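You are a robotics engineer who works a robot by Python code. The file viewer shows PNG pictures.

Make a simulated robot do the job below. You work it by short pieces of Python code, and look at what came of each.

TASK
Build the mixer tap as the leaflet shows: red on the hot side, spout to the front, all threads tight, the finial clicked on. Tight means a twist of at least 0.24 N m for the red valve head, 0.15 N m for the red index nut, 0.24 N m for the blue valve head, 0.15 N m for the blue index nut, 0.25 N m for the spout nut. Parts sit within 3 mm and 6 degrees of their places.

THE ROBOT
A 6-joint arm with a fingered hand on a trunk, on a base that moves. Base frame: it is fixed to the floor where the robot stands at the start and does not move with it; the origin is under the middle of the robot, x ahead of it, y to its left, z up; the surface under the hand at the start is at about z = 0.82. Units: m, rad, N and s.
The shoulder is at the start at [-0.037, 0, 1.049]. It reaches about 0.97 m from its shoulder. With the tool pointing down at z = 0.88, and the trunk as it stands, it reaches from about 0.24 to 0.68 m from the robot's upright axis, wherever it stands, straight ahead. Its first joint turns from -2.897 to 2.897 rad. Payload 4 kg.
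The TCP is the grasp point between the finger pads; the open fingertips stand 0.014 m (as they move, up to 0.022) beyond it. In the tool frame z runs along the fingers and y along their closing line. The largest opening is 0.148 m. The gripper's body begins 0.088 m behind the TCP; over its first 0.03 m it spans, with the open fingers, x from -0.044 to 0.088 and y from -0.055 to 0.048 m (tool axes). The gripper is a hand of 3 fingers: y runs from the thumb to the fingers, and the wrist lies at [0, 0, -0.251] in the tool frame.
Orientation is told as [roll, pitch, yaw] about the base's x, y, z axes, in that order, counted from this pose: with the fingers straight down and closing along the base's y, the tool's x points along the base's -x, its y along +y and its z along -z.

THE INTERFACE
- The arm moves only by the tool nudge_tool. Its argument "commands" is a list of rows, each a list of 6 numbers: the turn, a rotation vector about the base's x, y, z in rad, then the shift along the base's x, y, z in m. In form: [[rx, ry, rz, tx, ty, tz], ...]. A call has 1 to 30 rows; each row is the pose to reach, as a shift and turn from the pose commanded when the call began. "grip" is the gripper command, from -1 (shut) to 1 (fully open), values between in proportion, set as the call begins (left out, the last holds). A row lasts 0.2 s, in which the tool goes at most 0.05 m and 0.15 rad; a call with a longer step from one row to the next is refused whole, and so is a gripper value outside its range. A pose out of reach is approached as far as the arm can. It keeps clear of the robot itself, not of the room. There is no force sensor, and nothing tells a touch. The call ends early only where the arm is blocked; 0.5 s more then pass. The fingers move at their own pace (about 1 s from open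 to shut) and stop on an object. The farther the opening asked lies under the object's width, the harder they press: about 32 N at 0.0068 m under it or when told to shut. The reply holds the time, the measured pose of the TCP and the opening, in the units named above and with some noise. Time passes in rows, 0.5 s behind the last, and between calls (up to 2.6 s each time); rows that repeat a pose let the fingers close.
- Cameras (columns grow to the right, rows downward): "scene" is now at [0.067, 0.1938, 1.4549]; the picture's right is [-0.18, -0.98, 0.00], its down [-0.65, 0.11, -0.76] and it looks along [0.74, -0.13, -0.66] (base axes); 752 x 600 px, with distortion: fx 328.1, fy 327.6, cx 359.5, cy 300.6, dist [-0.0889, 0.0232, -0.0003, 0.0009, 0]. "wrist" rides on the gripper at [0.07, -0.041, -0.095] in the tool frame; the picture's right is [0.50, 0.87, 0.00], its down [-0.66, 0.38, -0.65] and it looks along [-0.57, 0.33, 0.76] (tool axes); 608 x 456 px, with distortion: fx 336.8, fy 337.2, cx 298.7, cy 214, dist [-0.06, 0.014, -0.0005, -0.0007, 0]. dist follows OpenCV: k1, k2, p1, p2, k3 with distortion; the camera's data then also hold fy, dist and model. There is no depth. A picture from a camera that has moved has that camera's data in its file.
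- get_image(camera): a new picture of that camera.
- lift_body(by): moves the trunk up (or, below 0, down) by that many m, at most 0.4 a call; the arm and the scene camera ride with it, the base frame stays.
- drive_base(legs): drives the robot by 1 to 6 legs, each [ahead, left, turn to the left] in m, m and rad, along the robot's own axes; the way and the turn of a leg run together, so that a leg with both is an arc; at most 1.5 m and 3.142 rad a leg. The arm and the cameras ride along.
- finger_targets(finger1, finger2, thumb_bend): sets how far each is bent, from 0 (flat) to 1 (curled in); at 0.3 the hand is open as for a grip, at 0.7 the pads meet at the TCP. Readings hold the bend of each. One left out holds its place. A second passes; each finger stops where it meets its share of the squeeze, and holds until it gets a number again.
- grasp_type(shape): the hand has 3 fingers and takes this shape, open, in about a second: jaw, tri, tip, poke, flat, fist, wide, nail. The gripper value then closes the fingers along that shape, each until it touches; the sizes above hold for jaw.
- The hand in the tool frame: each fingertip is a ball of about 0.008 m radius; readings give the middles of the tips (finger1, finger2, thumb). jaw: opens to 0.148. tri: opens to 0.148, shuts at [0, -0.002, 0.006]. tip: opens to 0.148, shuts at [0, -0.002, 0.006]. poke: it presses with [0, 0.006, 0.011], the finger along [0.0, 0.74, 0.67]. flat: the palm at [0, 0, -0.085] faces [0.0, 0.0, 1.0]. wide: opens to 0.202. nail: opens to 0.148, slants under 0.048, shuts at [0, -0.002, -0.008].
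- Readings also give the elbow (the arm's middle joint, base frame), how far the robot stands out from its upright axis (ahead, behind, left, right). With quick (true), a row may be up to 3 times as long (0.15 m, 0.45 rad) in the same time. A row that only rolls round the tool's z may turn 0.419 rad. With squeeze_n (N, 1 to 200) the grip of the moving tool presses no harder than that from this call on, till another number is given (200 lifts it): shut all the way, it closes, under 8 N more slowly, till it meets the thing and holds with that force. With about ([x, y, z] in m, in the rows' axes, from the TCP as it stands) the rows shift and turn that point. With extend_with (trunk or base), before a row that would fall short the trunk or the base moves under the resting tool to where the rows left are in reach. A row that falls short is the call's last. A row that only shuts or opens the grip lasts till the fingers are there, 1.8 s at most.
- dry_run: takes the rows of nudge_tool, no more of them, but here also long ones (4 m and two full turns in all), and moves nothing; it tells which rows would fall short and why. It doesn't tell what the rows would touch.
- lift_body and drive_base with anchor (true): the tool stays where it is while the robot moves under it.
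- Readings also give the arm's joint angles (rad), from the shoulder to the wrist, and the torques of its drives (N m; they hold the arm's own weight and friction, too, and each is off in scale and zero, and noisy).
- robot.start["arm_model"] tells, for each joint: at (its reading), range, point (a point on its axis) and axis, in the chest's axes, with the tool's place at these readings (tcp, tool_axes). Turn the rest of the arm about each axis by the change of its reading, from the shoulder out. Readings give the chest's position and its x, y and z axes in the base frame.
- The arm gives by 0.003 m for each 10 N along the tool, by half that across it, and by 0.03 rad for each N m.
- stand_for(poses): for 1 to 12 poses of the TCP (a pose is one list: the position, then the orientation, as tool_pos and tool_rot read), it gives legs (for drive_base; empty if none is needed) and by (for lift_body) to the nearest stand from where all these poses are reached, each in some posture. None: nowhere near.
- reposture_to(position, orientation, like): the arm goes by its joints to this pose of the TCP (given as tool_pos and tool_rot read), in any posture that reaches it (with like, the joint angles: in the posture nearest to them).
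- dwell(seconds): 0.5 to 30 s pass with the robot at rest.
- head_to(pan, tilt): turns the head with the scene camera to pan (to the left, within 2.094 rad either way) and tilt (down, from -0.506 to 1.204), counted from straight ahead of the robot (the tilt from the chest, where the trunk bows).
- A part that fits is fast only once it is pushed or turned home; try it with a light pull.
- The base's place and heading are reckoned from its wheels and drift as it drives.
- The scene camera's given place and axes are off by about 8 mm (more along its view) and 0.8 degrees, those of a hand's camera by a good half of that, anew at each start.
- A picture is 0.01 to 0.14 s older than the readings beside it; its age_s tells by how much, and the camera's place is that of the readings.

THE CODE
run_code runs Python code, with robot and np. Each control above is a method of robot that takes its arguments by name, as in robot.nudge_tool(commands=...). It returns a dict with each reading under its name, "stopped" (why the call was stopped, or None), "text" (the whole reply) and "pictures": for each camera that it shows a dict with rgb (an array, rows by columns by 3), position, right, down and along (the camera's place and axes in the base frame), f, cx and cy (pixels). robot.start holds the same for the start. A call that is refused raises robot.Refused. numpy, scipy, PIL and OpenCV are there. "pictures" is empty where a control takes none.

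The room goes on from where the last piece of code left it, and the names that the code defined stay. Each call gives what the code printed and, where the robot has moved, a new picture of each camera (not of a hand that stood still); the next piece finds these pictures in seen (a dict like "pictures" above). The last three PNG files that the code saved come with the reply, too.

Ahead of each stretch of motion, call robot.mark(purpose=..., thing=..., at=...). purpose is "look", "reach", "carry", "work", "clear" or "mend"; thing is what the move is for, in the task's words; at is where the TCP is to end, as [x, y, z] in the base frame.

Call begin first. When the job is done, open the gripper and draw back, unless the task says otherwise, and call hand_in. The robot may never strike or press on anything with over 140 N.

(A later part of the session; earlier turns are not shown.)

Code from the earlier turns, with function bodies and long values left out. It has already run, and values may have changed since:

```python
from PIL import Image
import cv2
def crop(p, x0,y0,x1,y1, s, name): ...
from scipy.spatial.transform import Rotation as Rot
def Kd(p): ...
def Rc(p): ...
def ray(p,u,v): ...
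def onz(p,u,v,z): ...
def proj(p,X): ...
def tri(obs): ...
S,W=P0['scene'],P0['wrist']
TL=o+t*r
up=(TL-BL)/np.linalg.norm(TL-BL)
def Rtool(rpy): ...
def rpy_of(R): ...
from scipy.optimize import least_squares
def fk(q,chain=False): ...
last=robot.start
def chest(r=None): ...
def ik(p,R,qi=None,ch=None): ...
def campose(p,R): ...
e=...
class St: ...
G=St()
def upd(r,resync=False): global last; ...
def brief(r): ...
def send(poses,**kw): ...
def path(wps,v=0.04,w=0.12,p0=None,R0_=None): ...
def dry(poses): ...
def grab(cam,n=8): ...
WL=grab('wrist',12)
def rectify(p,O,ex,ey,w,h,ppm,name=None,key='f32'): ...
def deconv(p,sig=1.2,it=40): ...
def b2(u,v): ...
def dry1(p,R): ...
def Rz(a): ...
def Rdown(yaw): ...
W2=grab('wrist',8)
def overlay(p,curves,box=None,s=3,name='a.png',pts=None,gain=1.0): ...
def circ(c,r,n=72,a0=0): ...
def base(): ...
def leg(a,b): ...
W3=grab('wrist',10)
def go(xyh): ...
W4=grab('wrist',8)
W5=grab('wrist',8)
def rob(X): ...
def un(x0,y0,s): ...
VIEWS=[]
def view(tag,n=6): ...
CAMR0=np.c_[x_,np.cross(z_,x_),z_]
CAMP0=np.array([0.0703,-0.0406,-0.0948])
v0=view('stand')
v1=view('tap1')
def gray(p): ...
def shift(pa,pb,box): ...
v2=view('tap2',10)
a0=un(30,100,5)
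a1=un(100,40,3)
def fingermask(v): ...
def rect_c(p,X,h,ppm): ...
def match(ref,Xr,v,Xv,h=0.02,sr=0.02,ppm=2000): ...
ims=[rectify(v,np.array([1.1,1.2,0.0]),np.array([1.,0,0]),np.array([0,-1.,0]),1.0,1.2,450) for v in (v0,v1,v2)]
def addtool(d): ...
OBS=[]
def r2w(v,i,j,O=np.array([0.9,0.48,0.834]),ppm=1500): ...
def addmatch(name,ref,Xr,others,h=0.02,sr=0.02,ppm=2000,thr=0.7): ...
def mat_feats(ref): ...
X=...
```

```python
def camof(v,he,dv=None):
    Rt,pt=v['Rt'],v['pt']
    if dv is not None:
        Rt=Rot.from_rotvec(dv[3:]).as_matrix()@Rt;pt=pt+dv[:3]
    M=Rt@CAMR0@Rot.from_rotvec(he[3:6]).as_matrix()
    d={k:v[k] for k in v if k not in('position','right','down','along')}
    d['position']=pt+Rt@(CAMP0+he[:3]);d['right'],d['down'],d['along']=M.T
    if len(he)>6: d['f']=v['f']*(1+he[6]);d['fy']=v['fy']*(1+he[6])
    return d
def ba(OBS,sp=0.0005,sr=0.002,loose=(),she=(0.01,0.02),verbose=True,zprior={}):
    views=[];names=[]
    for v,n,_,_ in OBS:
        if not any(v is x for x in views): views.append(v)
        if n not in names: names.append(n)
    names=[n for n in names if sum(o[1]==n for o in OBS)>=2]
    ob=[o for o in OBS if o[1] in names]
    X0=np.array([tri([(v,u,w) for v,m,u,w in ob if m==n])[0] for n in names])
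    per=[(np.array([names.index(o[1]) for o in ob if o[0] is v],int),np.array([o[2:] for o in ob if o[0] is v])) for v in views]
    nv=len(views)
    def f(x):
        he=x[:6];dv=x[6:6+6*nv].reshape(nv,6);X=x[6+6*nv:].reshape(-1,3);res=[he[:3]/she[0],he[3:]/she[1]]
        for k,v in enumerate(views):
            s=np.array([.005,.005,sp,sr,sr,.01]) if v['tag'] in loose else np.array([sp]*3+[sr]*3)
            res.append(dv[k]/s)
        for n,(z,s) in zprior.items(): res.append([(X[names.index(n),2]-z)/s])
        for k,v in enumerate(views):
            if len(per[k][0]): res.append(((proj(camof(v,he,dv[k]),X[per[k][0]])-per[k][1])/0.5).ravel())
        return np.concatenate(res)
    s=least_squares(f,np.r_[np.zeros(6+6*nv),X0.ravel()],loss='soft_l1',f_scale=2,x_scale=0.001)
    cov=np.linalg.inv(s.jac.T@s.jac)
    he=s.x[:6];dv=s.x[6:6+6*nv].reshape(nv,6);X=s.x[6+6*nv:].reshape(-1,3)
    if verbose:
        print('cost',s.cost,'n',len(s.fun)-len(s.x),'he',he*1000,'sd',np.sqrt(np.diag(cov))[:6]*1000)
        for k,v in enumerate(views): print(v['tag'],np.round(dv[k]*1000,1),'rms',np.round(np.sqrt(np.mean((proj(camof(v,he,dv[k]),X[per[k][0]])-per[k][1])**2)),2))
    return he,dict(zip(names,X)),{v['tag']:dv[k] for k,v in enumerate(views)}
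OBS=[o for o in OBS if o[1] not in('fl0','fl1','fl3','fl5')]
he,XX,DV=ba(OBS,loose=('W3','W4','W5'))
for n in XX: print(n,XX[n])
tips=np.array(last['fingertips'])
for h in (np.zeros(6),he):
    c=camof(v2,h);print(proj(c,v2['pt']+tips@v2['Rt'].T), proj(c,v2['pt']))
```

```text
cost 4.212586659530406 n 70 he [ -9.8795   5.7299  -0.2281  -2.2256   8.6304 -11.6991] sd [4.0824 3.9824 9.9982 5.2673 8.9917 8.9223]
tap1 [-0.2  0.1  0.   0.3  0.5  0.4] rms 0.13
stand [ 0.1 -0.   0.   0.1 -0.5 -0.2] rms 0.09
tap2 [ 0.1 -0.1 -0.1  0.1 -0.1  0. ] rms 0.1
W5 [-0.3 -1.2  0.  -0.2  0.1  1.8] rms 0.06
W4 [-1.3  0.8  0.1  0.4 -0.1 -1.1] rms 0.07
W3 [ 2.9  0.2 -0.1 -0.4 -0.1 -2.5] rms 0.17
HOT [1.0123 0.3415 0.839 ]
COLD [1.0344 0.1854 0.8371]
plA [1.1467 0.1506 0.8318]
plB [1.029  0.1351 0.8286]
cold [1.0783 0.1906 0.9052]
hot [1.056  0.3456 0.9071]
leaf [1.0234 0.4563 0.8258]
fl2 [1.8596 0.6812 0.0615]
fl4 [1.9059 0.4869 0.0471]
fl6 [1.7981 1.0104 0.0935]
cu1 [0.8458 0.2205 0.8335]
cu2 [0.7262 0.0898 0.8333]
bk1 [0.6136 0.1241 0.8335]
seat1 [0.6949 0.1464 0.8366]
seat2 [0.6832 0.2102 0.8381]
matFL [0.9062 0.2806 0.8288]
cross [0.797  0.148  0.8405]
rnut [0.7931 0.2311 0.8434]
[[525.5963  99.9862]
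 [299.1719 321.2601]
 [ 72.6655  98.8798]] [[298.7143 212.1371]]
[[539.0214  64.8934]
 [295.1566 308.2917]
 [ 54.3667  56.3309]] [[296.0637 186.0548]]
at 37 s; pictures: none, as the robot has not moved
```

```python
W0=dict(W);addtool(W0)['tag']='W0';addtool(WL)['tag']='WL'
def matchp(ref,Xr,v,ex,ey,h=0.02,sr=0.02,ppm=1500,bl=2):
    A=rectify(ref,Xr-h*ex-h*ey,ex,ey,2*h,2*h,ppm);O=Xr-(h+sr)*(ex+ey);B=rectify(v,O,ex,ey,2*(h+sr),2*(h+sr),ppm)
    A=cv2.GaussianBlur(A,(0,0),bl).astype(np.float32);B=cv2.GaussianBlur(B,(0,0),1).astype(np.float32)
    c=cv2.matchTemplate(B,A,cv2.TM_CCOEFF_NORMED);j,i=np.unravel_index(c.argmax(),c.shape)
    if not(0<i<c.shape[1]-1 and 0<j<c.shape[0]-1): return None,0
    di=0.5*(c[j,i-1]-c[j,i+1])/(c[j,i-1]-2*c[j,i]+c[j,i+1]);dj=0.5*(c[j-1,i]-c[j+1,i])/(c[j-1,i]-2*c[j,i]+c[j+1,i])
    return O+((i+di)/ppm+h)*ex+((j+dj)/ppm+h)*ey,c.max()
k=0
for a_ in [0.05,0.13,0.29,0.37]:
    for b_ in [0.07,0.16,0.25]:
        Xr=TL+a_*e-b_*up;X,c=matchp(WL,Xr,W0,e,-up,h=0.03,sr=0.025)
        uv=proj(W0,Xr)[0]
        print(a_,b_,None if X is None else np.round((X-Xr)*1000,1),round(float(c),2),np.round(uv))
        if X is not None and c>0.75 and uv[1]<440:
            OBS+= [(WL,'lf%d'%k,*proj(WL,Xr)[0]),(W0,'lf%d'%k,*proj(W0,X)[0])];k+=1
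for n,(u,v,z) in dict(cu1=(122,274,.825),bk1=(85,160,.826),seat1=(91,207,.83),seat2=(135,217,.83),matFL=(145,297,.823),matNL=(177,91,.823),rnut=(130,264,.835),HOT=(158,333,.833)).items():
    addmatch('o'+n,W0,onz(W0,u,v,z),[(W2,None)],h=0.02,sr=0.03)
he,XX,DV=ba(OBS,loose=('W3','W4','W5'),she=(0.015,0.02))
for n in ['HOT','COLD','cold','hot','cu1','ocu1','matFL','omatFL','leaf','fl2']: print(n,XX.get(n))
c=camof(v2,he);print(proj(c,v2['pt']+tips@v2['Rt'].T), proj(c,v2['pt']))
```

```text
0.05 0.07 [ -0.3 -22.7  -5.5] 0.46 [363. 445.]
0.05 0.16 [ 4.3 -6.6  5.6] 0.99 [369. 401.]
0.05 0.25 [ 4.5 -7.   5.8] 0.97 [374. 360.]
0.13 0.07 [ 0.1 17.8  4.1] 0.15 [331. 441.]
0.13 0.16 [ 4.2 -5.5  5.6] 0.92 [338. 396.]
0.13 0.25 [ 4.8 -7.1  6.2] 0.98 [344. 354.]
0.29 0.07 [ 4.4 -5.3  5.9] 0.75 [259. 432.]
0.29 0.16 [  7.7 -19.6   8.1] 0.32 [269. 385.]
0.29 0.25 [ 4.9 -7.6  6.3] 0.7 [279. 341.]
0.37 0.07 [ 4.5 -3.7  6.4] 0.99 [220. 427.]
0.37 0.16 [ 5.1 -5.4  7.1] 0.99 [232. 378.]
0.37 0.25 [ 5.3 -6.9  7. ] 0.99 [243. 333.]
ocu1 W2 [ 3.7 15.   0. ] 0.91
obk1 W2 [ 1.8 14.2  0. ] 0.97
oseat1 W2 [ 2.7 13.9  0. ] 0.92
oseat2 W2 [ 2.5 14.1  0. ] 0.91
omatFL W2 [ 3.1 15.8  0. ] 0.9
omatNL W2 [ 2. 14.  0.] 0.91
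ornut W2 [ 4.  15.8  0. ] 0.84
oHOT W2 [ 6.2 14.6  0. ] 0.98
cost 4.587493958152543 n 86 he [-11.2959   5.1191   0.45    -0.0746   6.7932 -10.8318] sd [1.5215 2.6343 3.7434 3.8203 2.4471 3.2595]
tap1 [-0.2  0.2  0.   0.6  0.8  0.6] rms 0.13
stand [ 0.1 -0.1  0.  -0.2 -0.5 -0.4] rms 0.08
tap2 [ 0.1 -0.1 -0.1  0.1 -0.4 -0.1] rms 0.09
W5 [-0.4 -1.3  0.  -0.3  0.2  1.6] rms 0.06
W4 [-1.4  0.9  0.1  0.4 -0.1 -1.3] rms 0.08
W3 [ 2.8  1.  -0.  -0.3 -0.1 -2.7] rms 0.17
WL [-0.   0.   0.   0.1  0.   0.1] rms 0.05
W0 [ 0.1  0.   0.  -0.  -0.3 -0.1] rms 0.07
W2 [-0.1 -0.  -0.  -0.2  0.3  0.3] rms 0.07
HOT [1.014  0.3398 0.8389]
COLD [1.0357 0.1842 0.8373]
cold [1.0795 0.1895 0.9051]
hot [1.0576 0.3442 0.9066]
cu1 [0.8478 0.22   0.833 ]
ocu1 [0.832  0.2282 0.8351]
matFL [0.9082 0.2798 0.8282]
omatFL [0.8841 0.2839 0.834 ]
leaf [1.0251 0.4538 0.8258]
fl2 [1.8538 0.6722 0.0683]
[[546.2625  63.0086]
 [298.2248 309.2091]
 [ 56.7883  54.9023]] [[300.2432 185.8399]]
at 37 s; pictures: none, as the robot has not moved
```

```python
HE=he.copy()
def cal(v): return camof(v,HE)
def gw(w): return float(np.clip(2*w/0.148-1,-1,1))
def hold(n=1): return [(G.p.copy(),G.R.copy())]*n
def mv(wps,v=0.04,w=0.12,settle=1,**kw):
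    ps=path(wps,v,w);ps+=[ps[-1]]*settle
    r=send(ps,**kw);print(brief(r));return r
TA=np.arctan2(-(XX['hot']-XX['cold'])[0],(XX['hot']-XX['cold'])[1]);print(TA)
mv([([1.079,0.189,0.935],Rdown(0.135))],v=0.02,grip=gw(0.085),settle=2)
v3=view('tap3',8);print(last['fingertips'],last['bend'])
for n,h in [('cold',0.013),('hot',0.013),('plA',0.015)]:
    Xr=onz(cal(v2),*[o[2:] for o in OBS if o[0] is v2 and o[1]==n][0],XX[n][2])
    X,c=match(cal(v2),Xr,cal(v3),Xr,h,0.01,3000);print(n,(X-Xr)*1000,c,proj(cal(v3),X))
    if c>0.7: OBS.append((v3,n,*proj(cal(v3),X)[0]))
```

```text
0.14083234566633449
p [1.0802 0.1892 0.9342] rpy [0.002 0.003 0.129] w 0.0816 q [ 0.46  0.88  0.    1.26  0.04  0.94 -0.5 ] stop None t 38.9
[[0.0408, 0.023, 0.007], [-0.0401, 0.0225, 0.0056], [0.0009, -0.0513, 0.0068]] [0.49, 0.49, 0.47]
cold [-1.419   0.0608  0.    ] 0.8267897 [[305.5219 136.4382]]
hot [ 3.0719 -5.1825  0.    ] 0.21757324 [[528.1453 264.8378]]
plA [0.3699 9.3251 0.    ] 0.86568135 [[197.7781 133.3223]]
at 39 s; pictures: scene, wrist
```

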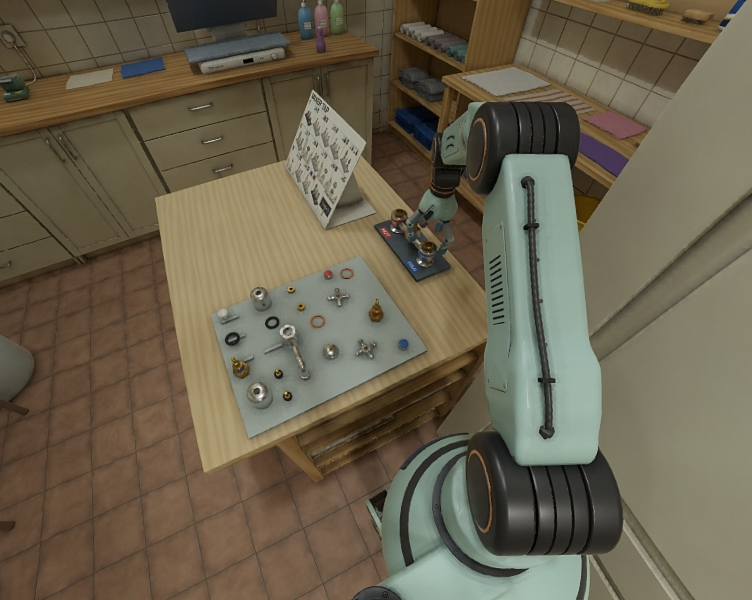

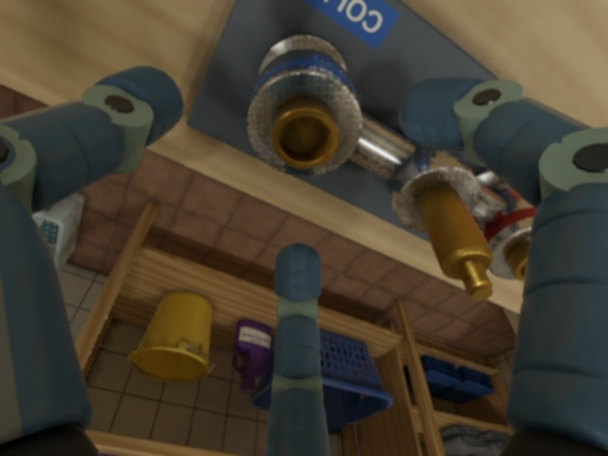

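```python
from scipy.ndimage import map_coordinates
OBS=[o for o in OBS if not(o[0] is v3 and o[1]=='plA')]
def feat(v,kind):
    key='F_'+kind
    if key in v: return v[key]
    im=np.asarray(v.get('f32',v['rgb']),np.float32);R,Gc,B=im[...,0],im[...,1],im[...,2]
    F={'gray':lambda:(R+Gc+B)/3,'yel':lambda:100*(R-B)/(R+B+10),'red':lambda:100*(R-Gc)/(R+Gc+10),'R':lambda:R,'B':lambda:B,'RB':lambda:R-B,'log':lambda:50*np.log(R+Gc+B+10)}[kind]()
    v[key]=F;return F
def edges(v,c,r,kind='gray',pol=0,sr=3.0,n=72,arc=None,thr=1.0,normal=None):
    """pol=+1: feature rises outward. arc=(a0,a1) deg in image angle (0=right, 90=down)"""
    a=np.linspace(0,2*np.pi,n,endpoint=False);U=np.c_[np.cos(a),np.sin(a),0*a]
    if normal is not None: U=U@normal.T
    P=proj(v,c+r*U);Pn=proj(v,c+r*1.02*U);T=np.roll(P,-1,0)-np.roll(P,1,0);N=np.c_[T[:,1],-T[:,0]];N/=np.linalg.norm(N,axis=1)[:,None]
    N*=np.sign(((Pn-P)*N).sum(1))[:,None]
    F=feat(v,kind);t=np.arange(-sr-1,sr+1.01,0.25);out=[]
    for i in range(n):
        ang=np.degrees(np.arctan2(N[i,1],N[i,0]))%360
        if arc is not None and not any((ang-a0)%360<=(a1-a0)%360 for a0,a1 in arc): continue
        Q=P[i]+t[:,None]*N[i]
        if Q.min()<1 or Q[:,0].max()>F.shape[1]-2 or Q[:,1].max()>F.shape[0]-2: continue
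        Tn=np.array([-N[i,1],N[i,0]])
        s=np.mean([map_coordinates(F,[(Q+k*Tn)[:,1],(Q+k*Tn)[:,0]],order=1) for k in(-1,0,1)],0)
        g=(s[8:]-s[:-8])/2;tt=t[4:-4];g=np.abs(g) if pol==0 else g*pol
        j=g.argmax()
        if g[j]<thr or j==0 or j==len(g)-1: continue
        w=np.clip(g-0.7*g[j],0,None)*(np.abs(tt-tt[j])<1.6)
        out.append(P[i]+N[i]*(w@tt)/w.sum())
    return np.array(out).reshape(-1,2)
def rays(v,uv):
    K,d=Kd(v);x=cv2.undistortPointsIter(np.array(uv,float).reshape(-1,1,2),K,d,None,None,(3,30,1e-9))[:,0]
    return np.c_[x,np.ones(len(x))]@Rc(v).T
def circres(v,D,c,r):
    o=v['position'];t=(c[2]-o[2])/D[:,2];X=o+D*t[:,None]
    return (np.linalg.norm(X[:,:2]-c[:2],axis=1)-r)/t*v['f']
def fitcirc(items,c,r,fixz=False,fixr=False,its=3,sr=3.0,show=True):
    c=np.array(c,float)
    for it in range(its):
        E=[(v,edges(v,c,r,sr=sr if it==0 else 2.0,**kw)) for v,kw in items];Ds=[(v,rays(v,e)) for v,e in E if len(e)>3]
        def f(x):
            cc=np.array([x[0],x[1],c[2] if fixz else x[2]]);rr=r if fixr else x[3]
            return np.concatenate([circres(v,D,cc,rr) for v,D in Ds]+[[(x[2]-c[2])*1,(x[3]-r)*1]])
        s=least_squares(f,np.r_[c,r],loss='cauchy',f_scale=0.5,x_scale=1e-3)
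        c=np.array([s.x[0],s.x[1],c[2] if fixz else s.x[2]]);r=r if fixr else s.x[3]
    if show: print('c',np.round(c*1000,2),'dia',round(2000*r,2),'n',[len(e) for v,e in E],'med',[np.round(np.median(np.abs(circres(v,D,c,r))),2) for v,D in Ds])
    return c,r
cv=[cal(v) for v in (v0,v1,v2,v3)]
low=dict(kind='yel',pol=-1,arc=[(-10,190)])
cb,rb=fitcirc([(v,low) for v in cv[1:]],[1.079,0.1895,0.905],0.0135,sr=4)
hb,rh=fitcirc([(v,dict(kind='yel',pol=-1,arc=[(-20,130)])) for v in cv[0:3]],[1.0576,0.3442,0.906],0.0135,sr=3)
ct,rt=fitcirc([(v,dict(kind='gray',pol=0,arc=[(45,190)])) for v in cv[1:]],[1.079,0.1895,0.893],0.025,sr=4)
i1=overlay(cv[3],[circ(cb,rb),circ(ct,rt),circ(cb,rb-0.0025)],(235,25,385,190),5,None);i2=overlay(cv[2],[circ(cb,rb),circ(ct,rt),circ(cb,rb-0.0025)],(260,0,410,165),5,None)
Image.fromarray(np.hstack([i1,i2])).save('a.png')
```

```text
c [1085.02  195.46  890.72] dia 30.49 n [38, 19, 40] med [np.float64(0.63), np.float64(0.93), np.float64(0.26)]
c [1057.96  344.5   907.53] dia 20.62 n [31, 32, 32] med [np.float64(0.33), np.float64(0.32), np.float64(0.29)]
c [1078.69  189.92  896.59] dia 49.12 n [21, 20, 29] med [np.float64(1.3), np.float64(0.55), np.float64(0.26)]
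at 39 s; pictures: a.png
```

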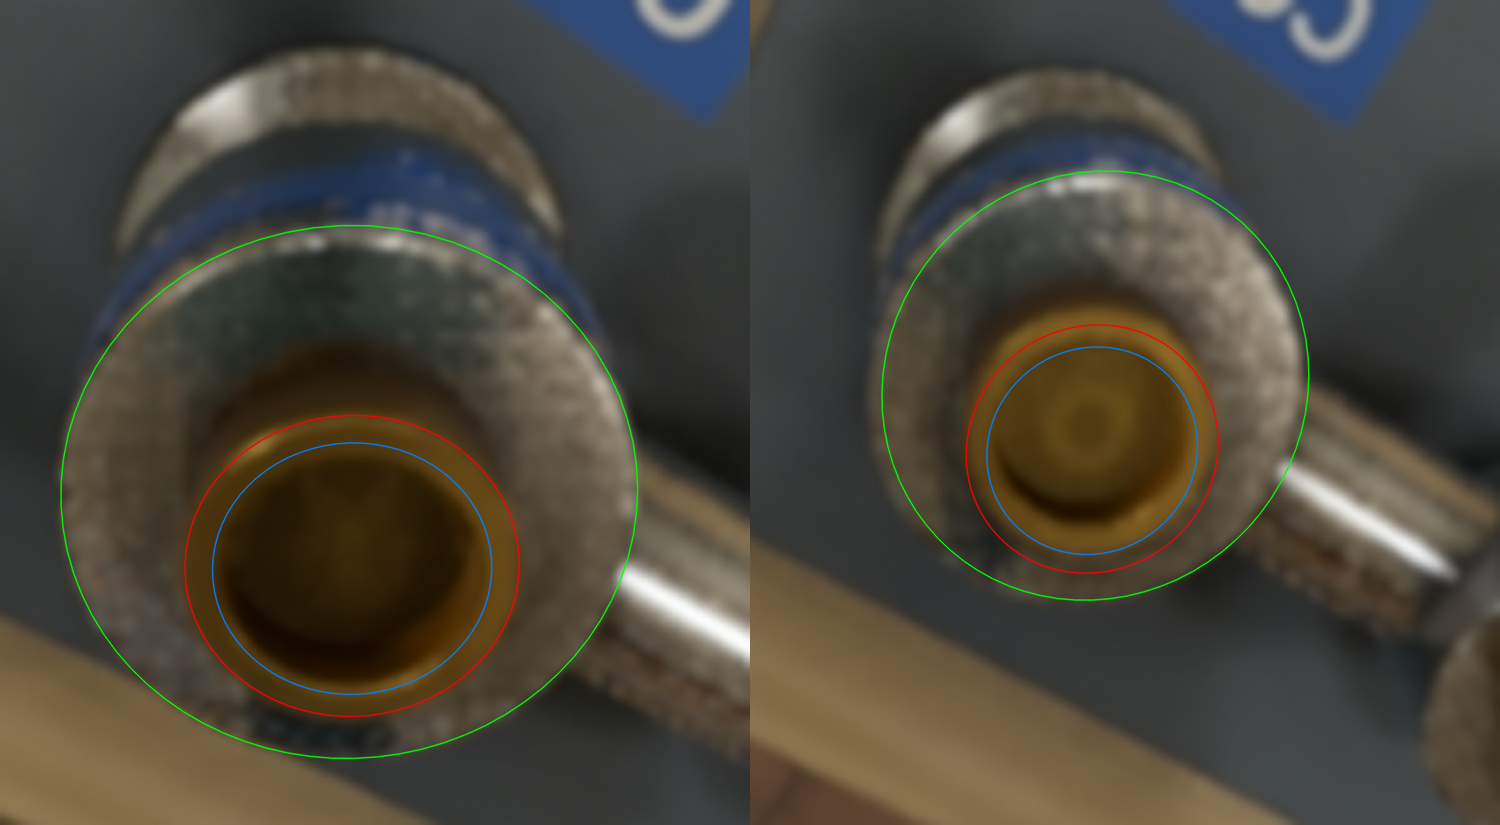

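```python
for v in (v0,v1,v2,v3):
    cp,cR=v['chest'];p_,R_=fk(v['q']);print(v['tag'],'cmd',v['cmd'][0]*1000,'tp',v['tp']*1000,'pt',v['pt']*1000,'fk',(cp+cR@p_)*1000,rpy_of(v['Rt'])*1000,rpy_of(v['tr'])*1000,rpy_of(cR@R_)*1000)
res={}
for v,uv in [(cv[1],a1(462,457)),(cv[2],(326.6,85.2)),(cv[3],(305,138))]:
    c0=onz(v,*uv,0.903);res[v['tag']]=fitcirc([(v,low)],c0,0.013,fixz=True,sr=3)
    if v is not cv[1]: fitcirc([(v,dict(kind='R',pol=1,arc=[(20,160),(200,340)]))],c0,0.0105,fixz=True,sr=2.5)
```

```text
stand cmd [ 822.8    0.3 1116. ] tp [ 822.8    0.3 1116. ] pt [ 823.4443    0.2676 1115.9689] fk [ 823.8457    0.992  1115.1955] [  -3.577    -0.2192 1169.0182] [  -3.    0. 1169.] [  -1.9766   -1.3117 1168.9384]
tap1 cmd [ 980.  100. 1070.] tp [ 980.9   97.2 1068.2] pt [ 982.2432   98.2098 1068.8449] fk [ 981.5698   98.0696 1067.687 ] [ -2.4278   2.1706 548.826 ] [ -2.   2. 549.] [ -2.7647   0.6918 547.1992]
tap2 cmd [1088.  178. 1000.] tp [1089.   177.6  997.7] pt [1090.1619  177.4699  998.169 ] fk [1088.9846  178.3272  997.2484] [  2.5395   3.3183 120.7056] [  3.   1. 120.] [  3.3245   1.5546 123.6417]
tap3 cmd [1079.  189.  935.] tp [1080.2  189.2  934.2] pt [1082.0023  190.0396  934.5706] fk [1081.82    189.8296  933.8969] [  1.4039   5.4836 130.1145] [  2.   3. 129.] [  1.437    3.5908 128.416 ]
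c [1080.14  189.92  903.  ] dia 25.42 n [40] med [np.float64(0.23)]
c [1080.95  190.36  903.  ] dia 28.4 n [41] med [np.float64(0.17)]
c [1080.38  190.01  903.  ] dia 21.54 n [56] med [np.float64(0.19)]
c [1080.01  191.22  903.  ] dia 27.97 n [40] med [np.float64(0.25)]
c [1080.05  191.07  903.  ] dia 21.1 n [54] med [np.float64(0.12)]
at 39 s; pictures: none, as the robot has not moved
```

```python
mv([([1.080,0.191,0.882],Rdown(0.135))],v=0.015,settle=1)
v4=view('tap4',6)
r=send(hold(1),grip=-1,squeeze_n=15);print(brief(r),r['fingertips'],r['bend'],r['joint torques'])
r=robot.dwell(seconds=0.5);upd(r);print(brief(r),r['fingertips'],r['bend'],r['joint torques'])
v5=view('tap5',8);SG=grab('scene',6)
```

```text
p [1.0819 0.191  0.8819] rpy [0.001 0.003 0.129] w 0.0843 q [ 0.46  0.97  0.    1.25  0.04  0.86 -0.5 ] stop None t 40.1
p [1.0819 0.191  0.882 ] rpy [0.002 0.003 0.129] w 0.0433 q [ 0.46  0.97  0.    1.25  0.04  0.86 -0.5 ] stop None t 42.1 [[0.0271, 0.0146, 0.0058], [-0.0259, 0.015, 0.0062], [-0.0004, -0.0289, 0.0058]] [0.58, 0.58, 0.58] [0.82, -25.71, 0.03, -6.43, -0.01, -0.2, -0.05]
p [1.0819 0.1909 0.8819] rpy [0.002 0.003 0.131] w 0.0440 q [ 0.46  0.97  0.    1.25  0.04  0.86 -0.5 ] stop None t 42.6 [[0.0271, 0.0146, 0.0058], [-0.0259, 0.015, 0.0062], [-0.0004, -0.0289, 0.0058]] [0.58, 0.58, 0.58] [0.67, -26.38, 0.41, -6.67, -0.1, -0.22, -0.03]
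at 43 s; pictures: scene, wrist
```

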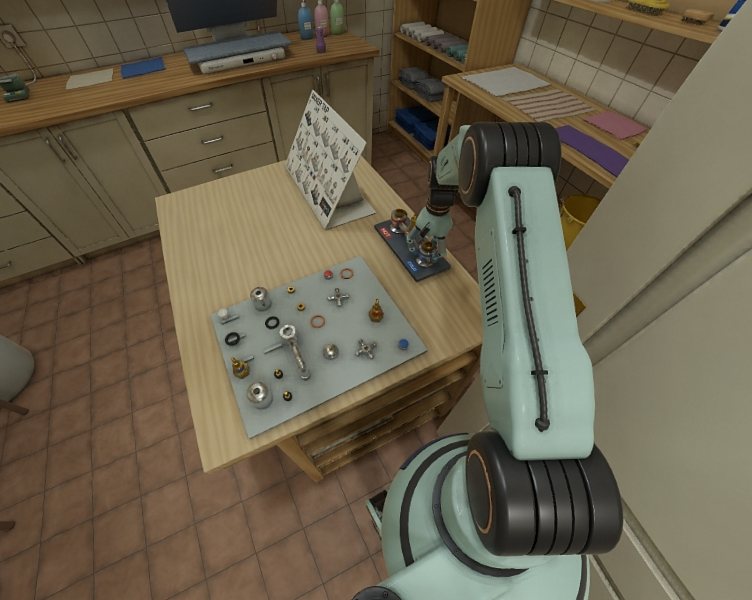

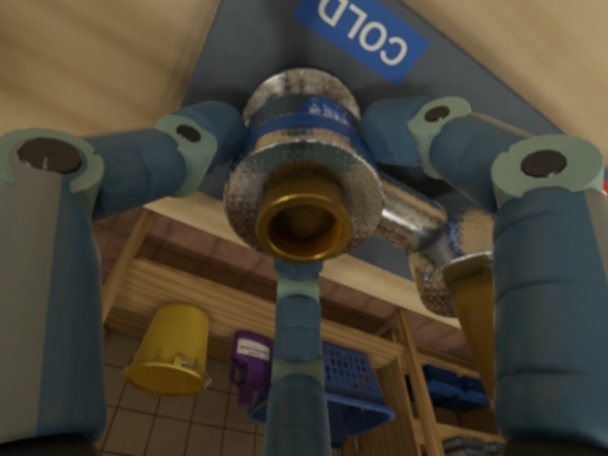

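```python
ey=np.array([-np.sin(0.135),np.cos(0.135),0]);ex=np.array([np.cos(0.135),np.sin(0.135),0])
robot.mark(purpose='work',thing='tap body: light pull toward the robot',at=list(map(float,G.p-0.005*ey)))
Pg=G.p.copy()
r=mv([(Pg-0.005*ey,None)],v=0.0017,settle=1,squeeze_n=25);print(r['fingertips'],r['joint torques'])
v6=view('tap6',6);SH=grab('scene',6)
print('scene tap shift',shift(SG,SH,(372,215,405,245)),'mat',shift(SG,SH,(240,270,360,340)))
print('wrist label',shift(v5,v6,(290,0,440,85)),'plate edge/table',shift(v5,v6,(165,10,240,100)),'floor',shift(v5,v6,(115,270,260,400)))
```

```text
p [1.0811 0.1903 0.881 ] rpy [0.007 0.    0.13 ] w 0.0444 q [ 0.46  0.96  0.    1.26  0.05  0.84 -0.5 ] stop None t 43.5
[[0.0261, 0.016, 0.0065], [-0.0252, 0.0158, 0.0055], [0.0004, -0.0269, 0.0051]] [2.35, -26.16, 0.18, -4.58, -0.52, 1.19, 0.02]
scene tap shift [ 0.0826 -0.0176] mat [0.0415 0.1236]
wrist label [2.1406 1.3091] plate edge/table [1.7486 2.2522] floor [-0.4262 -0.9065]
at 44 s; pictures: scene, wrist
```

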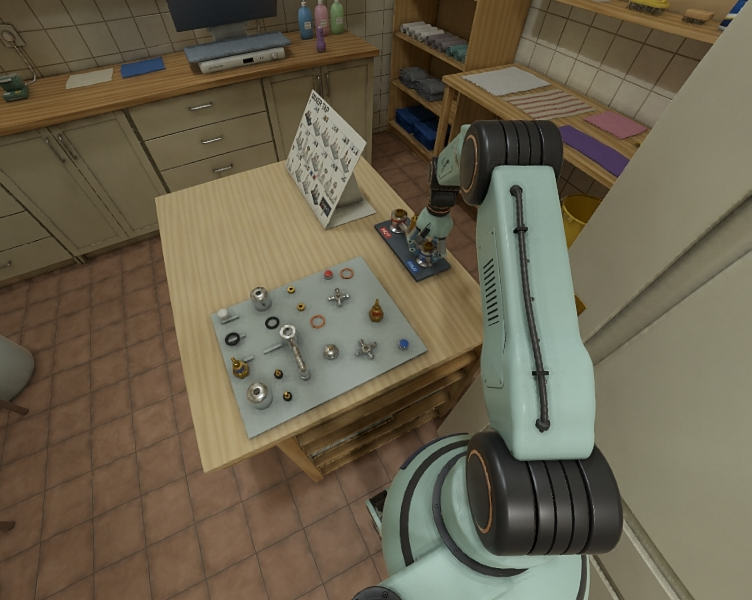

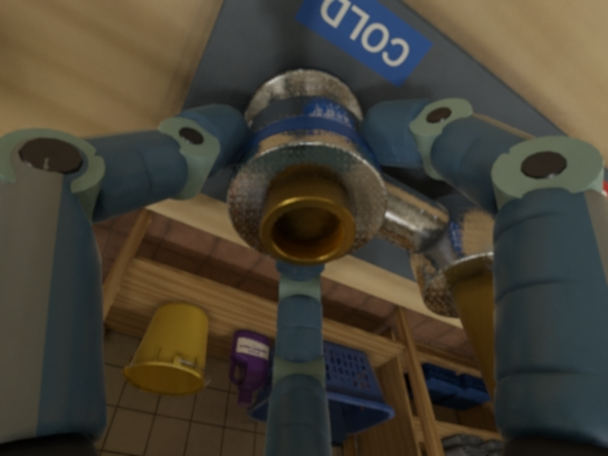

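```python
def jac(q,ch=None):
    cp,cR=ch or chest();p,R=fk(q);J=np.zeros((6,7))
    for i in [0,1,3,4,5,6]:
        qq=np.array(q,float);qq[i]+=1e-5;p2,R2=fk(qq)
        J[:3,i]=cR@(p2-p)/1e-5;J[3:,i]=cR@Rot.from_matrix(R2@R.T).as_rotvec()/1e-5
    return J
TSD=np.array([0.6,1.0,1,0.5,0.12,0.12,0.05])
def force(r,tau0):
    J=jac(r['joint angles']);d=np.array(r['joint torques'])-tau0;idx=[0,1,3,4,5]
    A=(J[:3].T/TSD[:,None])[idx];return np.linalg.lstsq(A,(d/TSD)[idx],rcond=None)[0]
tau0=np.array([0.7,-26.0,0.2,-6.55,-0.05,-0.21,-0.04])
print(force(last,tau0))
for d in [0.010,0.015,0.020,0.025]:
    r=mv([(Pg-d*ey,None)],v=0.0025,settle=1,squeeze_n=35);F=force(r,tau0);SH=grab('scene',3)
    s=shift(SG,SH,(372,215,405,245))-shift(SG,SH,(240,270,360,340));print(d,'F',F,r['fingertips'],r['joint torques'],'tap shift px',s)
    if np.linalg.norm(F[:2])>27 or np.linalg.norm(s)>0.7 or r['stopped']: break
```

```text
[ 0.364  -6.1915  2.6102]
p [1.0813 0.1867 0.8806] rpy [ 0.011 -0.004  0.133] w 0.0437 q [ 0.46  0.96  0.    1.29  0.04  0.83 -0.51] stop None t 44.4
0.01 F [  3.451  -15.783    3.4926] [[0.0271, 0.0183, 0.006], [-0.0249, 0.0186, 0.0058], [0.0002, -0.0251, 0.0038]] [5.22, -24.3, 0.15, -1.16, -1.83, 3.14, -0.03] tap shift px [ 0.0839 -0.2627]
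p [1.082  0.184  0.8803] rpy [ 0.017 -0.004  0.134] w 0.0434 q [ 0.47  0.94  0.    1.31  0.05  0.81 -0.51] stop None t 45.0
0.015 F [  5.5862 -22.0047   3.611 ] [[0.0271, 0.0202, 0.0064], [-0.0248, 0.0203, 0.0052], [-0.0002, -0.023, 0.0043]] [8.05, -22.27, 0.44, 0.92, -2.57, 4.39, -0.1] tap shift px [ 0.1952 -0.2672]
p [1.084  0.1799 0.8805] rpy [ 0.017 -0.004  0.134] w 0.0430 q [ 0.47  0.94  0.    1.33  0.05  0.8  -0.52] stop None t 45.9
0.02 F [  5.6141 -23.926    5.7022] [[0.028, 0.0221, 0.006], [-0.0243, 0.0221, 0.0055], [0.0003, -0.0205, 0.0023]] [7.99, -22.26, 0.28, 0.71, -2.78, 4.84, 0.01] tap shift px [0.584  0.0341]
p [1.0841 0.1745 0.8811] rpy [ 0.017 -0.004  0.134] w 0.0431 q [ 0.47  0.92  0.    1.35  0.05  0.79 -0.52] stop None t 46.8
0.025 F [  4.4982 -23.9728   4.185 ] [[0.0273, 0.0222, 0.0064], [-0.0251, 0.0219, 0.006], [-0.0003, -0.0204, 0.0031]] [7.24, -21.56, 0.22, 1.62, -2.58, 4.94, 0.05] tap shift px [1.2891 0.7625]
at 47 s; pictures: scene, wrist
```

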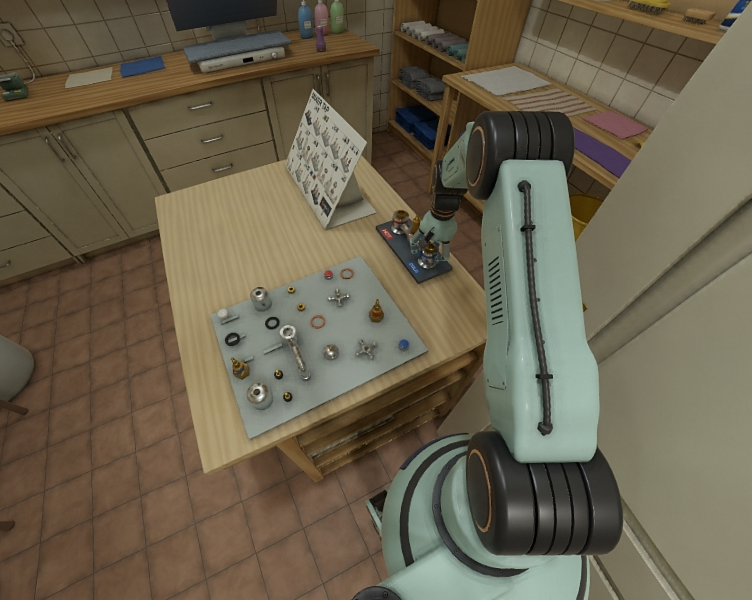

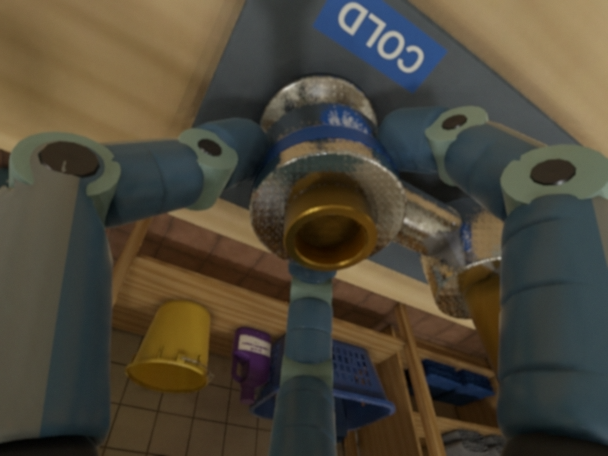

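```python
robot.mark(purpose='carry',thing='tap body: slide it within reach',at=list(map(float,Pg-0.105*ey)))
r=mv([(Pg-0.120*ey,None,0.008)],settle=1);print(force(r,tau0),r['fingertips'])
r=mv([(Pg-0.105*ey,None,0.008)],settle=1);print(force(r,tau0),r['fingertips'],r['joint torques'])
v7=view('tap7',6)
```

```text
p [1.097  0.0844 0.8823] rpy [ 0.018 -0.008  0.133] w 0.0426 q [ 0.56  0.76  0.    1.71  0.07  0.59 -0.63] stop None t 49.8
[  4.7218 -26.9193  -6.4933] [[0.0281, 0.0258, 0.0064], [-0.0258, 0.0247, 0.0058], [-0.0009, -0.0137, 0.0001]]
p [1.0968 0.0889 0.8818] rpy [ 0.004 -0.006  0.135] w 0.0433 q [ 0.55  0.78  0.    1.67  0.06  0.62 -0.61] stop None t 50.7
[-3.022  -5.3946 -5.3338] [[0.0284, 0.0218, 0.007], [-0.026, 0.0195, 0.0058], [0.0, -0.0185, 0.0018]] [0.62, -20.89, 0.18, -2.43, 0.04, 1.37, 0.11]
at 51 s; pictures: scene, wrist
```

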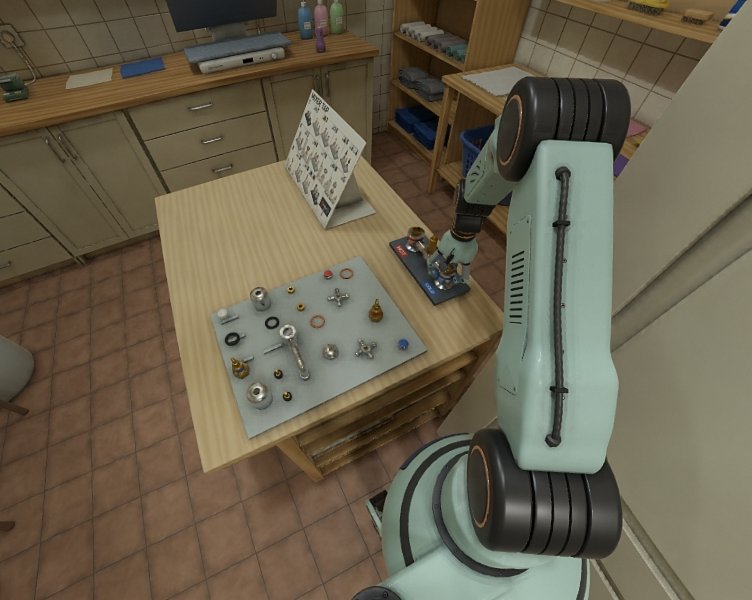

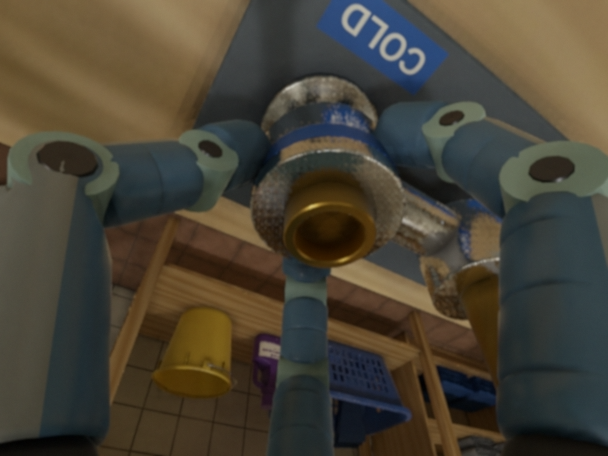

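```python
robot.mark(purpose='clear',thing='tap body',at=[1.07,0.11,0.99])
Pn=np.array([1.0955,0.097,0.882])
r=mv([(Pn,None)],v=0.005,settle=1,grip=gw(0.09))
r=mv([(Pn+[0,0,0.055],None)],v=0.02,settle=2);v8=view('tap8',8)
r=mv([([1.06,0.13,0.995],Rdown(0.6))],v=0.03,settle=2);v9=view('tap9',8)
```

```text
p [1.0972 0.0969 0.8828] rpy [ 0.    -0.003  0.131] w 0.0908 q [ 0.54  0.8   0.    1.64  0.05  0.65 -0.6 ] stop None t 52.0
p [1.0955 0.0948 0.9376] rpy [ 0.    -0.001  0.131] w 0.0900 q [ 0.55  0.7   0.    1.65  0.05  0.74 -0.59] stop None t 53.2
p [1.0631 0.1298 0.9946] rpy [-0.001 -0.007  0.602] w 0.0900 q [ 0.47  0.64  0.    1.55  0.03  0.89 -0.97] stop None t 54.5
at 55 s; pictures: scene, wrist
```

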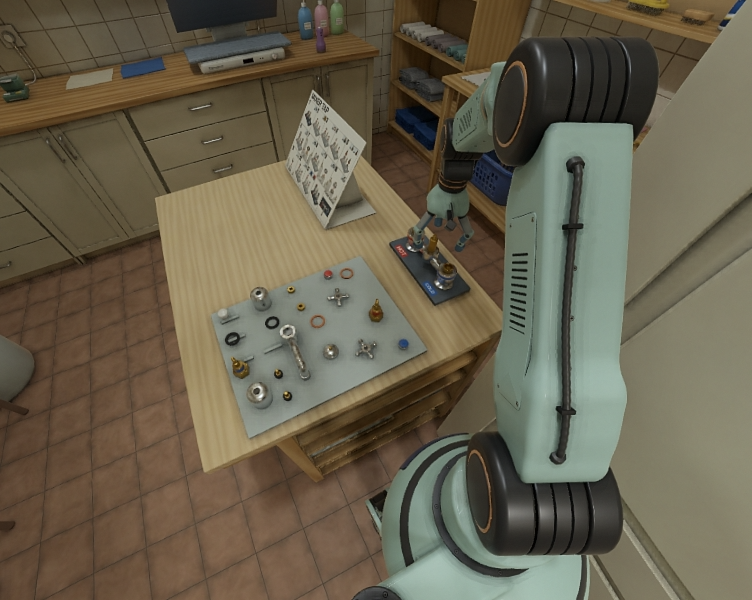

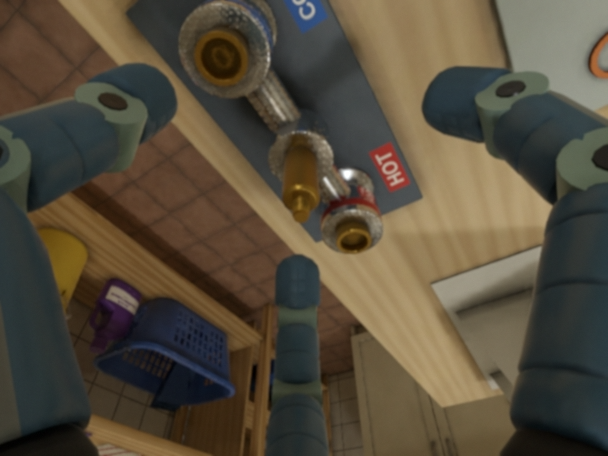

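```python
lib=r'''
import numpy as np, cv2
from scipy.ndimage import map_coordinates
def fproj(v,X):
    Xc=(np.atleast_2d(X)-v['position'])@np.array([v['right'],v['down'],v['along']]).T
    x=Xc[:,0]/Xc[:,2];y=Xc[:,1]/Xc[:,2];k1,k2,p1,p2,k3=v['dist'];r2=x*x+y*y;f=1+k1*r2+k2*r2*r2
    return np.c_[(x*f+2*p1*x*y+p2*(r2+2*x*x))*v['f']+v['cx'],(y*f+p1*(r2+2*y*y)+2*p2*x*y)*v['fy']+v['cy']]
'''
exec(lib); proj=lambda p,X: fproj(p,np.array(X,float))
def search(v,X,Xo,T3,kind,pol,sr,thr,arc=None,mask=None):
    P=proj(v,X);T=proj(v,X+1e-4*T3)-P;N=np.c_[T[:,1],-T[:,0]];N/=np.linalg.norm(N,axis=1)[:,None]+1e-12
    N*=np.sign(((proj(v,Xo)-P)*N).sum(1))[:,None]
    F=feat(v,kind);t=np.arange(-sr-1,sr+1.01,0.25);Tn=np.c_[-N[:,1],N[:,0]]
    Q=P[:,None]+t[None,:,None]*N[:,None]
    ok=(Q.min((1,2))>1)&(Q[...,0].max(1)<F.shape[1]-2)&(Q[...,1].max(1)<F.shape[0]-2)
    if arc is not None:
        ang=np.degrees(np.arctan2(N[:,1],N[:,0]))%360;ok&=np.any([(ang-a0)%360<=(a1-a0)%360 for a0,a1 in arc],0)
    if mask is not None:
        ii=np.clip(np.round(P).astype(int),0,[607,455]);ok&=mask[ii[:,1],ii[:,0]]>0
    s=np.mean([map_coordinates(F,[(Q+k*Tn[:,None])[...,1],(Q+k*Tn[:,None])[...,0]],order=1,mode='nearest') for k in(-1,0,1)],0)
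    g=(s[:,8:]-s[:,:-8])/2;tt=t[4:-4];g=np.abs(g) if pol==0 else g*pol
    j=g.argmax(1);gm=g.max(1);ok&=(gm>thr)&(j>0)&(j<len(tt)-1)
    w=np.clip(g-0.7*gm[:,None],0,None)*(np.abs(tt[None]-tt[j][:,None])<1.6);off=(w@tt)/(w.sum(1)+1e-12)
    idx=np.where(ok)[0];return idx,(P+N*off[:,None])[idx],N[idx]
def c3(c,r,n=48):
    a=np.linspace(0,2*np.pi,n,endpoint=False);U=np.c_[np.cos(a),np.sin(a),0*a];X=np.array(c,float)+r*U
    return X,X+0.0005*U,np.c_[-U[:,1],U[:,0],0*a]
def rect3(c,hx,hy,n=(5,10)):
    Xs=[];Os=[];Ts=[]
    for s in(-1,1):
        for t in np.linspace(-0.8,0.8,n[1]): Xs.append([s*hx,t*hy,0]);Os.append([s,0,0]);Ts.append([0,1,0])
        for t in np.linspace(-0.65,0.65,n[0]): Xs.append([t*hx,s*hy,0]);Os.append([0,s,0]);Ts.append([1,0,0])
    X=np.array(Xs)+c;return X,X+0.0005*np.array(Os),np.array(Ts,float)
def place(C,x,y,a):
    R=Rz(a);t=np.array([x,y,0]);return C[0]@R.T+t,C[1]@R.T+t,C[2]@R.T
def meanpose(v):
    cp,cR=v['chest'];p_,R_=fk(v['q'])
    return dict(tp=(v['tp'],v['tr']),pt=(v['pt0'],v['Rt0']),fk=(cp+cR@p_,cR@R_),cmd=v['cmd'])
def fuse(v):
    if 'pt0' not in v: v['pt0'],v['Rt0']=v['pt'],v['Rt']
    m=meanpose(v);v['pt']=np.mean([m[k][0] for k in('tp','pt','fk')],0);v['Rt']=Rot.from_matrix([m[k][1] for k in('tp','pt','fk')]).mean().as_matrix();return v
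TV=[v0,v1,v2,v3,v4,v5,v7,v8,v9]
for v in TV: fuse(v)
PAR=dict(s=0.08,zb=0.897,ro=0.014,ri=0.0106,zt=0.887,rt=0.024,zp=0.833,lx=-0.0445,ly=0.08,lhx=0.0105,lhy=0.026,px=0.0,phx=0.06,phy=0.13,x0=1.072,y0=0.272,a0=0.135,x1=1.085,y1=0.178,a1=0.135)
def tapcurves(P):
    return {'co':(c3([0,-P['s'],P['zb']],P['ro']),'yel',-1,[(0,180)]),'ho':(c3([0,P['s'],P['zb']],P['ro']),'yel',-1,[(0,150)]),
     'ci':(c3([0,-P['s'],P['zb']],P['ri']),'R',1,[(20,160),(200,340)]),'hi':(c3([0,P['s'],P['zb']],P['ri']),'R',1,[(20,160),(200,340)]),
     'lc':(rect3([P['lx'],-P['ly'],P['zp']],P['lhx'],P['lhy']),'RB',1,None),'lh':(rect3([P['lx'],P['ly'],P['zp']],P['lhx'],P['lhy']),'RB',-1,None),
     'pl':(rect3([P['px'],0,P['zp']],P['phx'],P['phy'],(10,24)),'RB',1,None)}
def showtap(v,P,k,he,dv=None,box=None,s=2,name=None):
    c=camof(v,he,dv);Xs=np.vstack([place(C[0],P['x%d'%k],P['y%d'%k],P['a%d'%k])[0] for C in tapcurves(P).values()])
    im=overlay(c,[],box,s,None);x0,y0=(box or (0,0))[:2]
    for u in (proj(c,Xs)-[x0,y0]+0.5)*s-0.5:
        if np.all(np.abs(u)<3000): cv2.circle(im,(int(round(u[0])),int(round(u[1]))),1,(0,255,0),-1)
    return im
Image.fromarray(np.vstack([np.hstack([showtap(v1,PAR,0,HE,box=(170,60,420,300),s=2.4),showtap(v2,PAR,0,HE,box=(220,0,570,240),s=2.4)]),np.hstack([showtap(v8,PAR,1,HE,box=(190,0,540,240),s=2.4),showtap(v9,PAR,1,HE,box=(170,20,420,260),s=2.4)])])).save('a.png')
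```

```text
at 55 s; pictures: a.png
```

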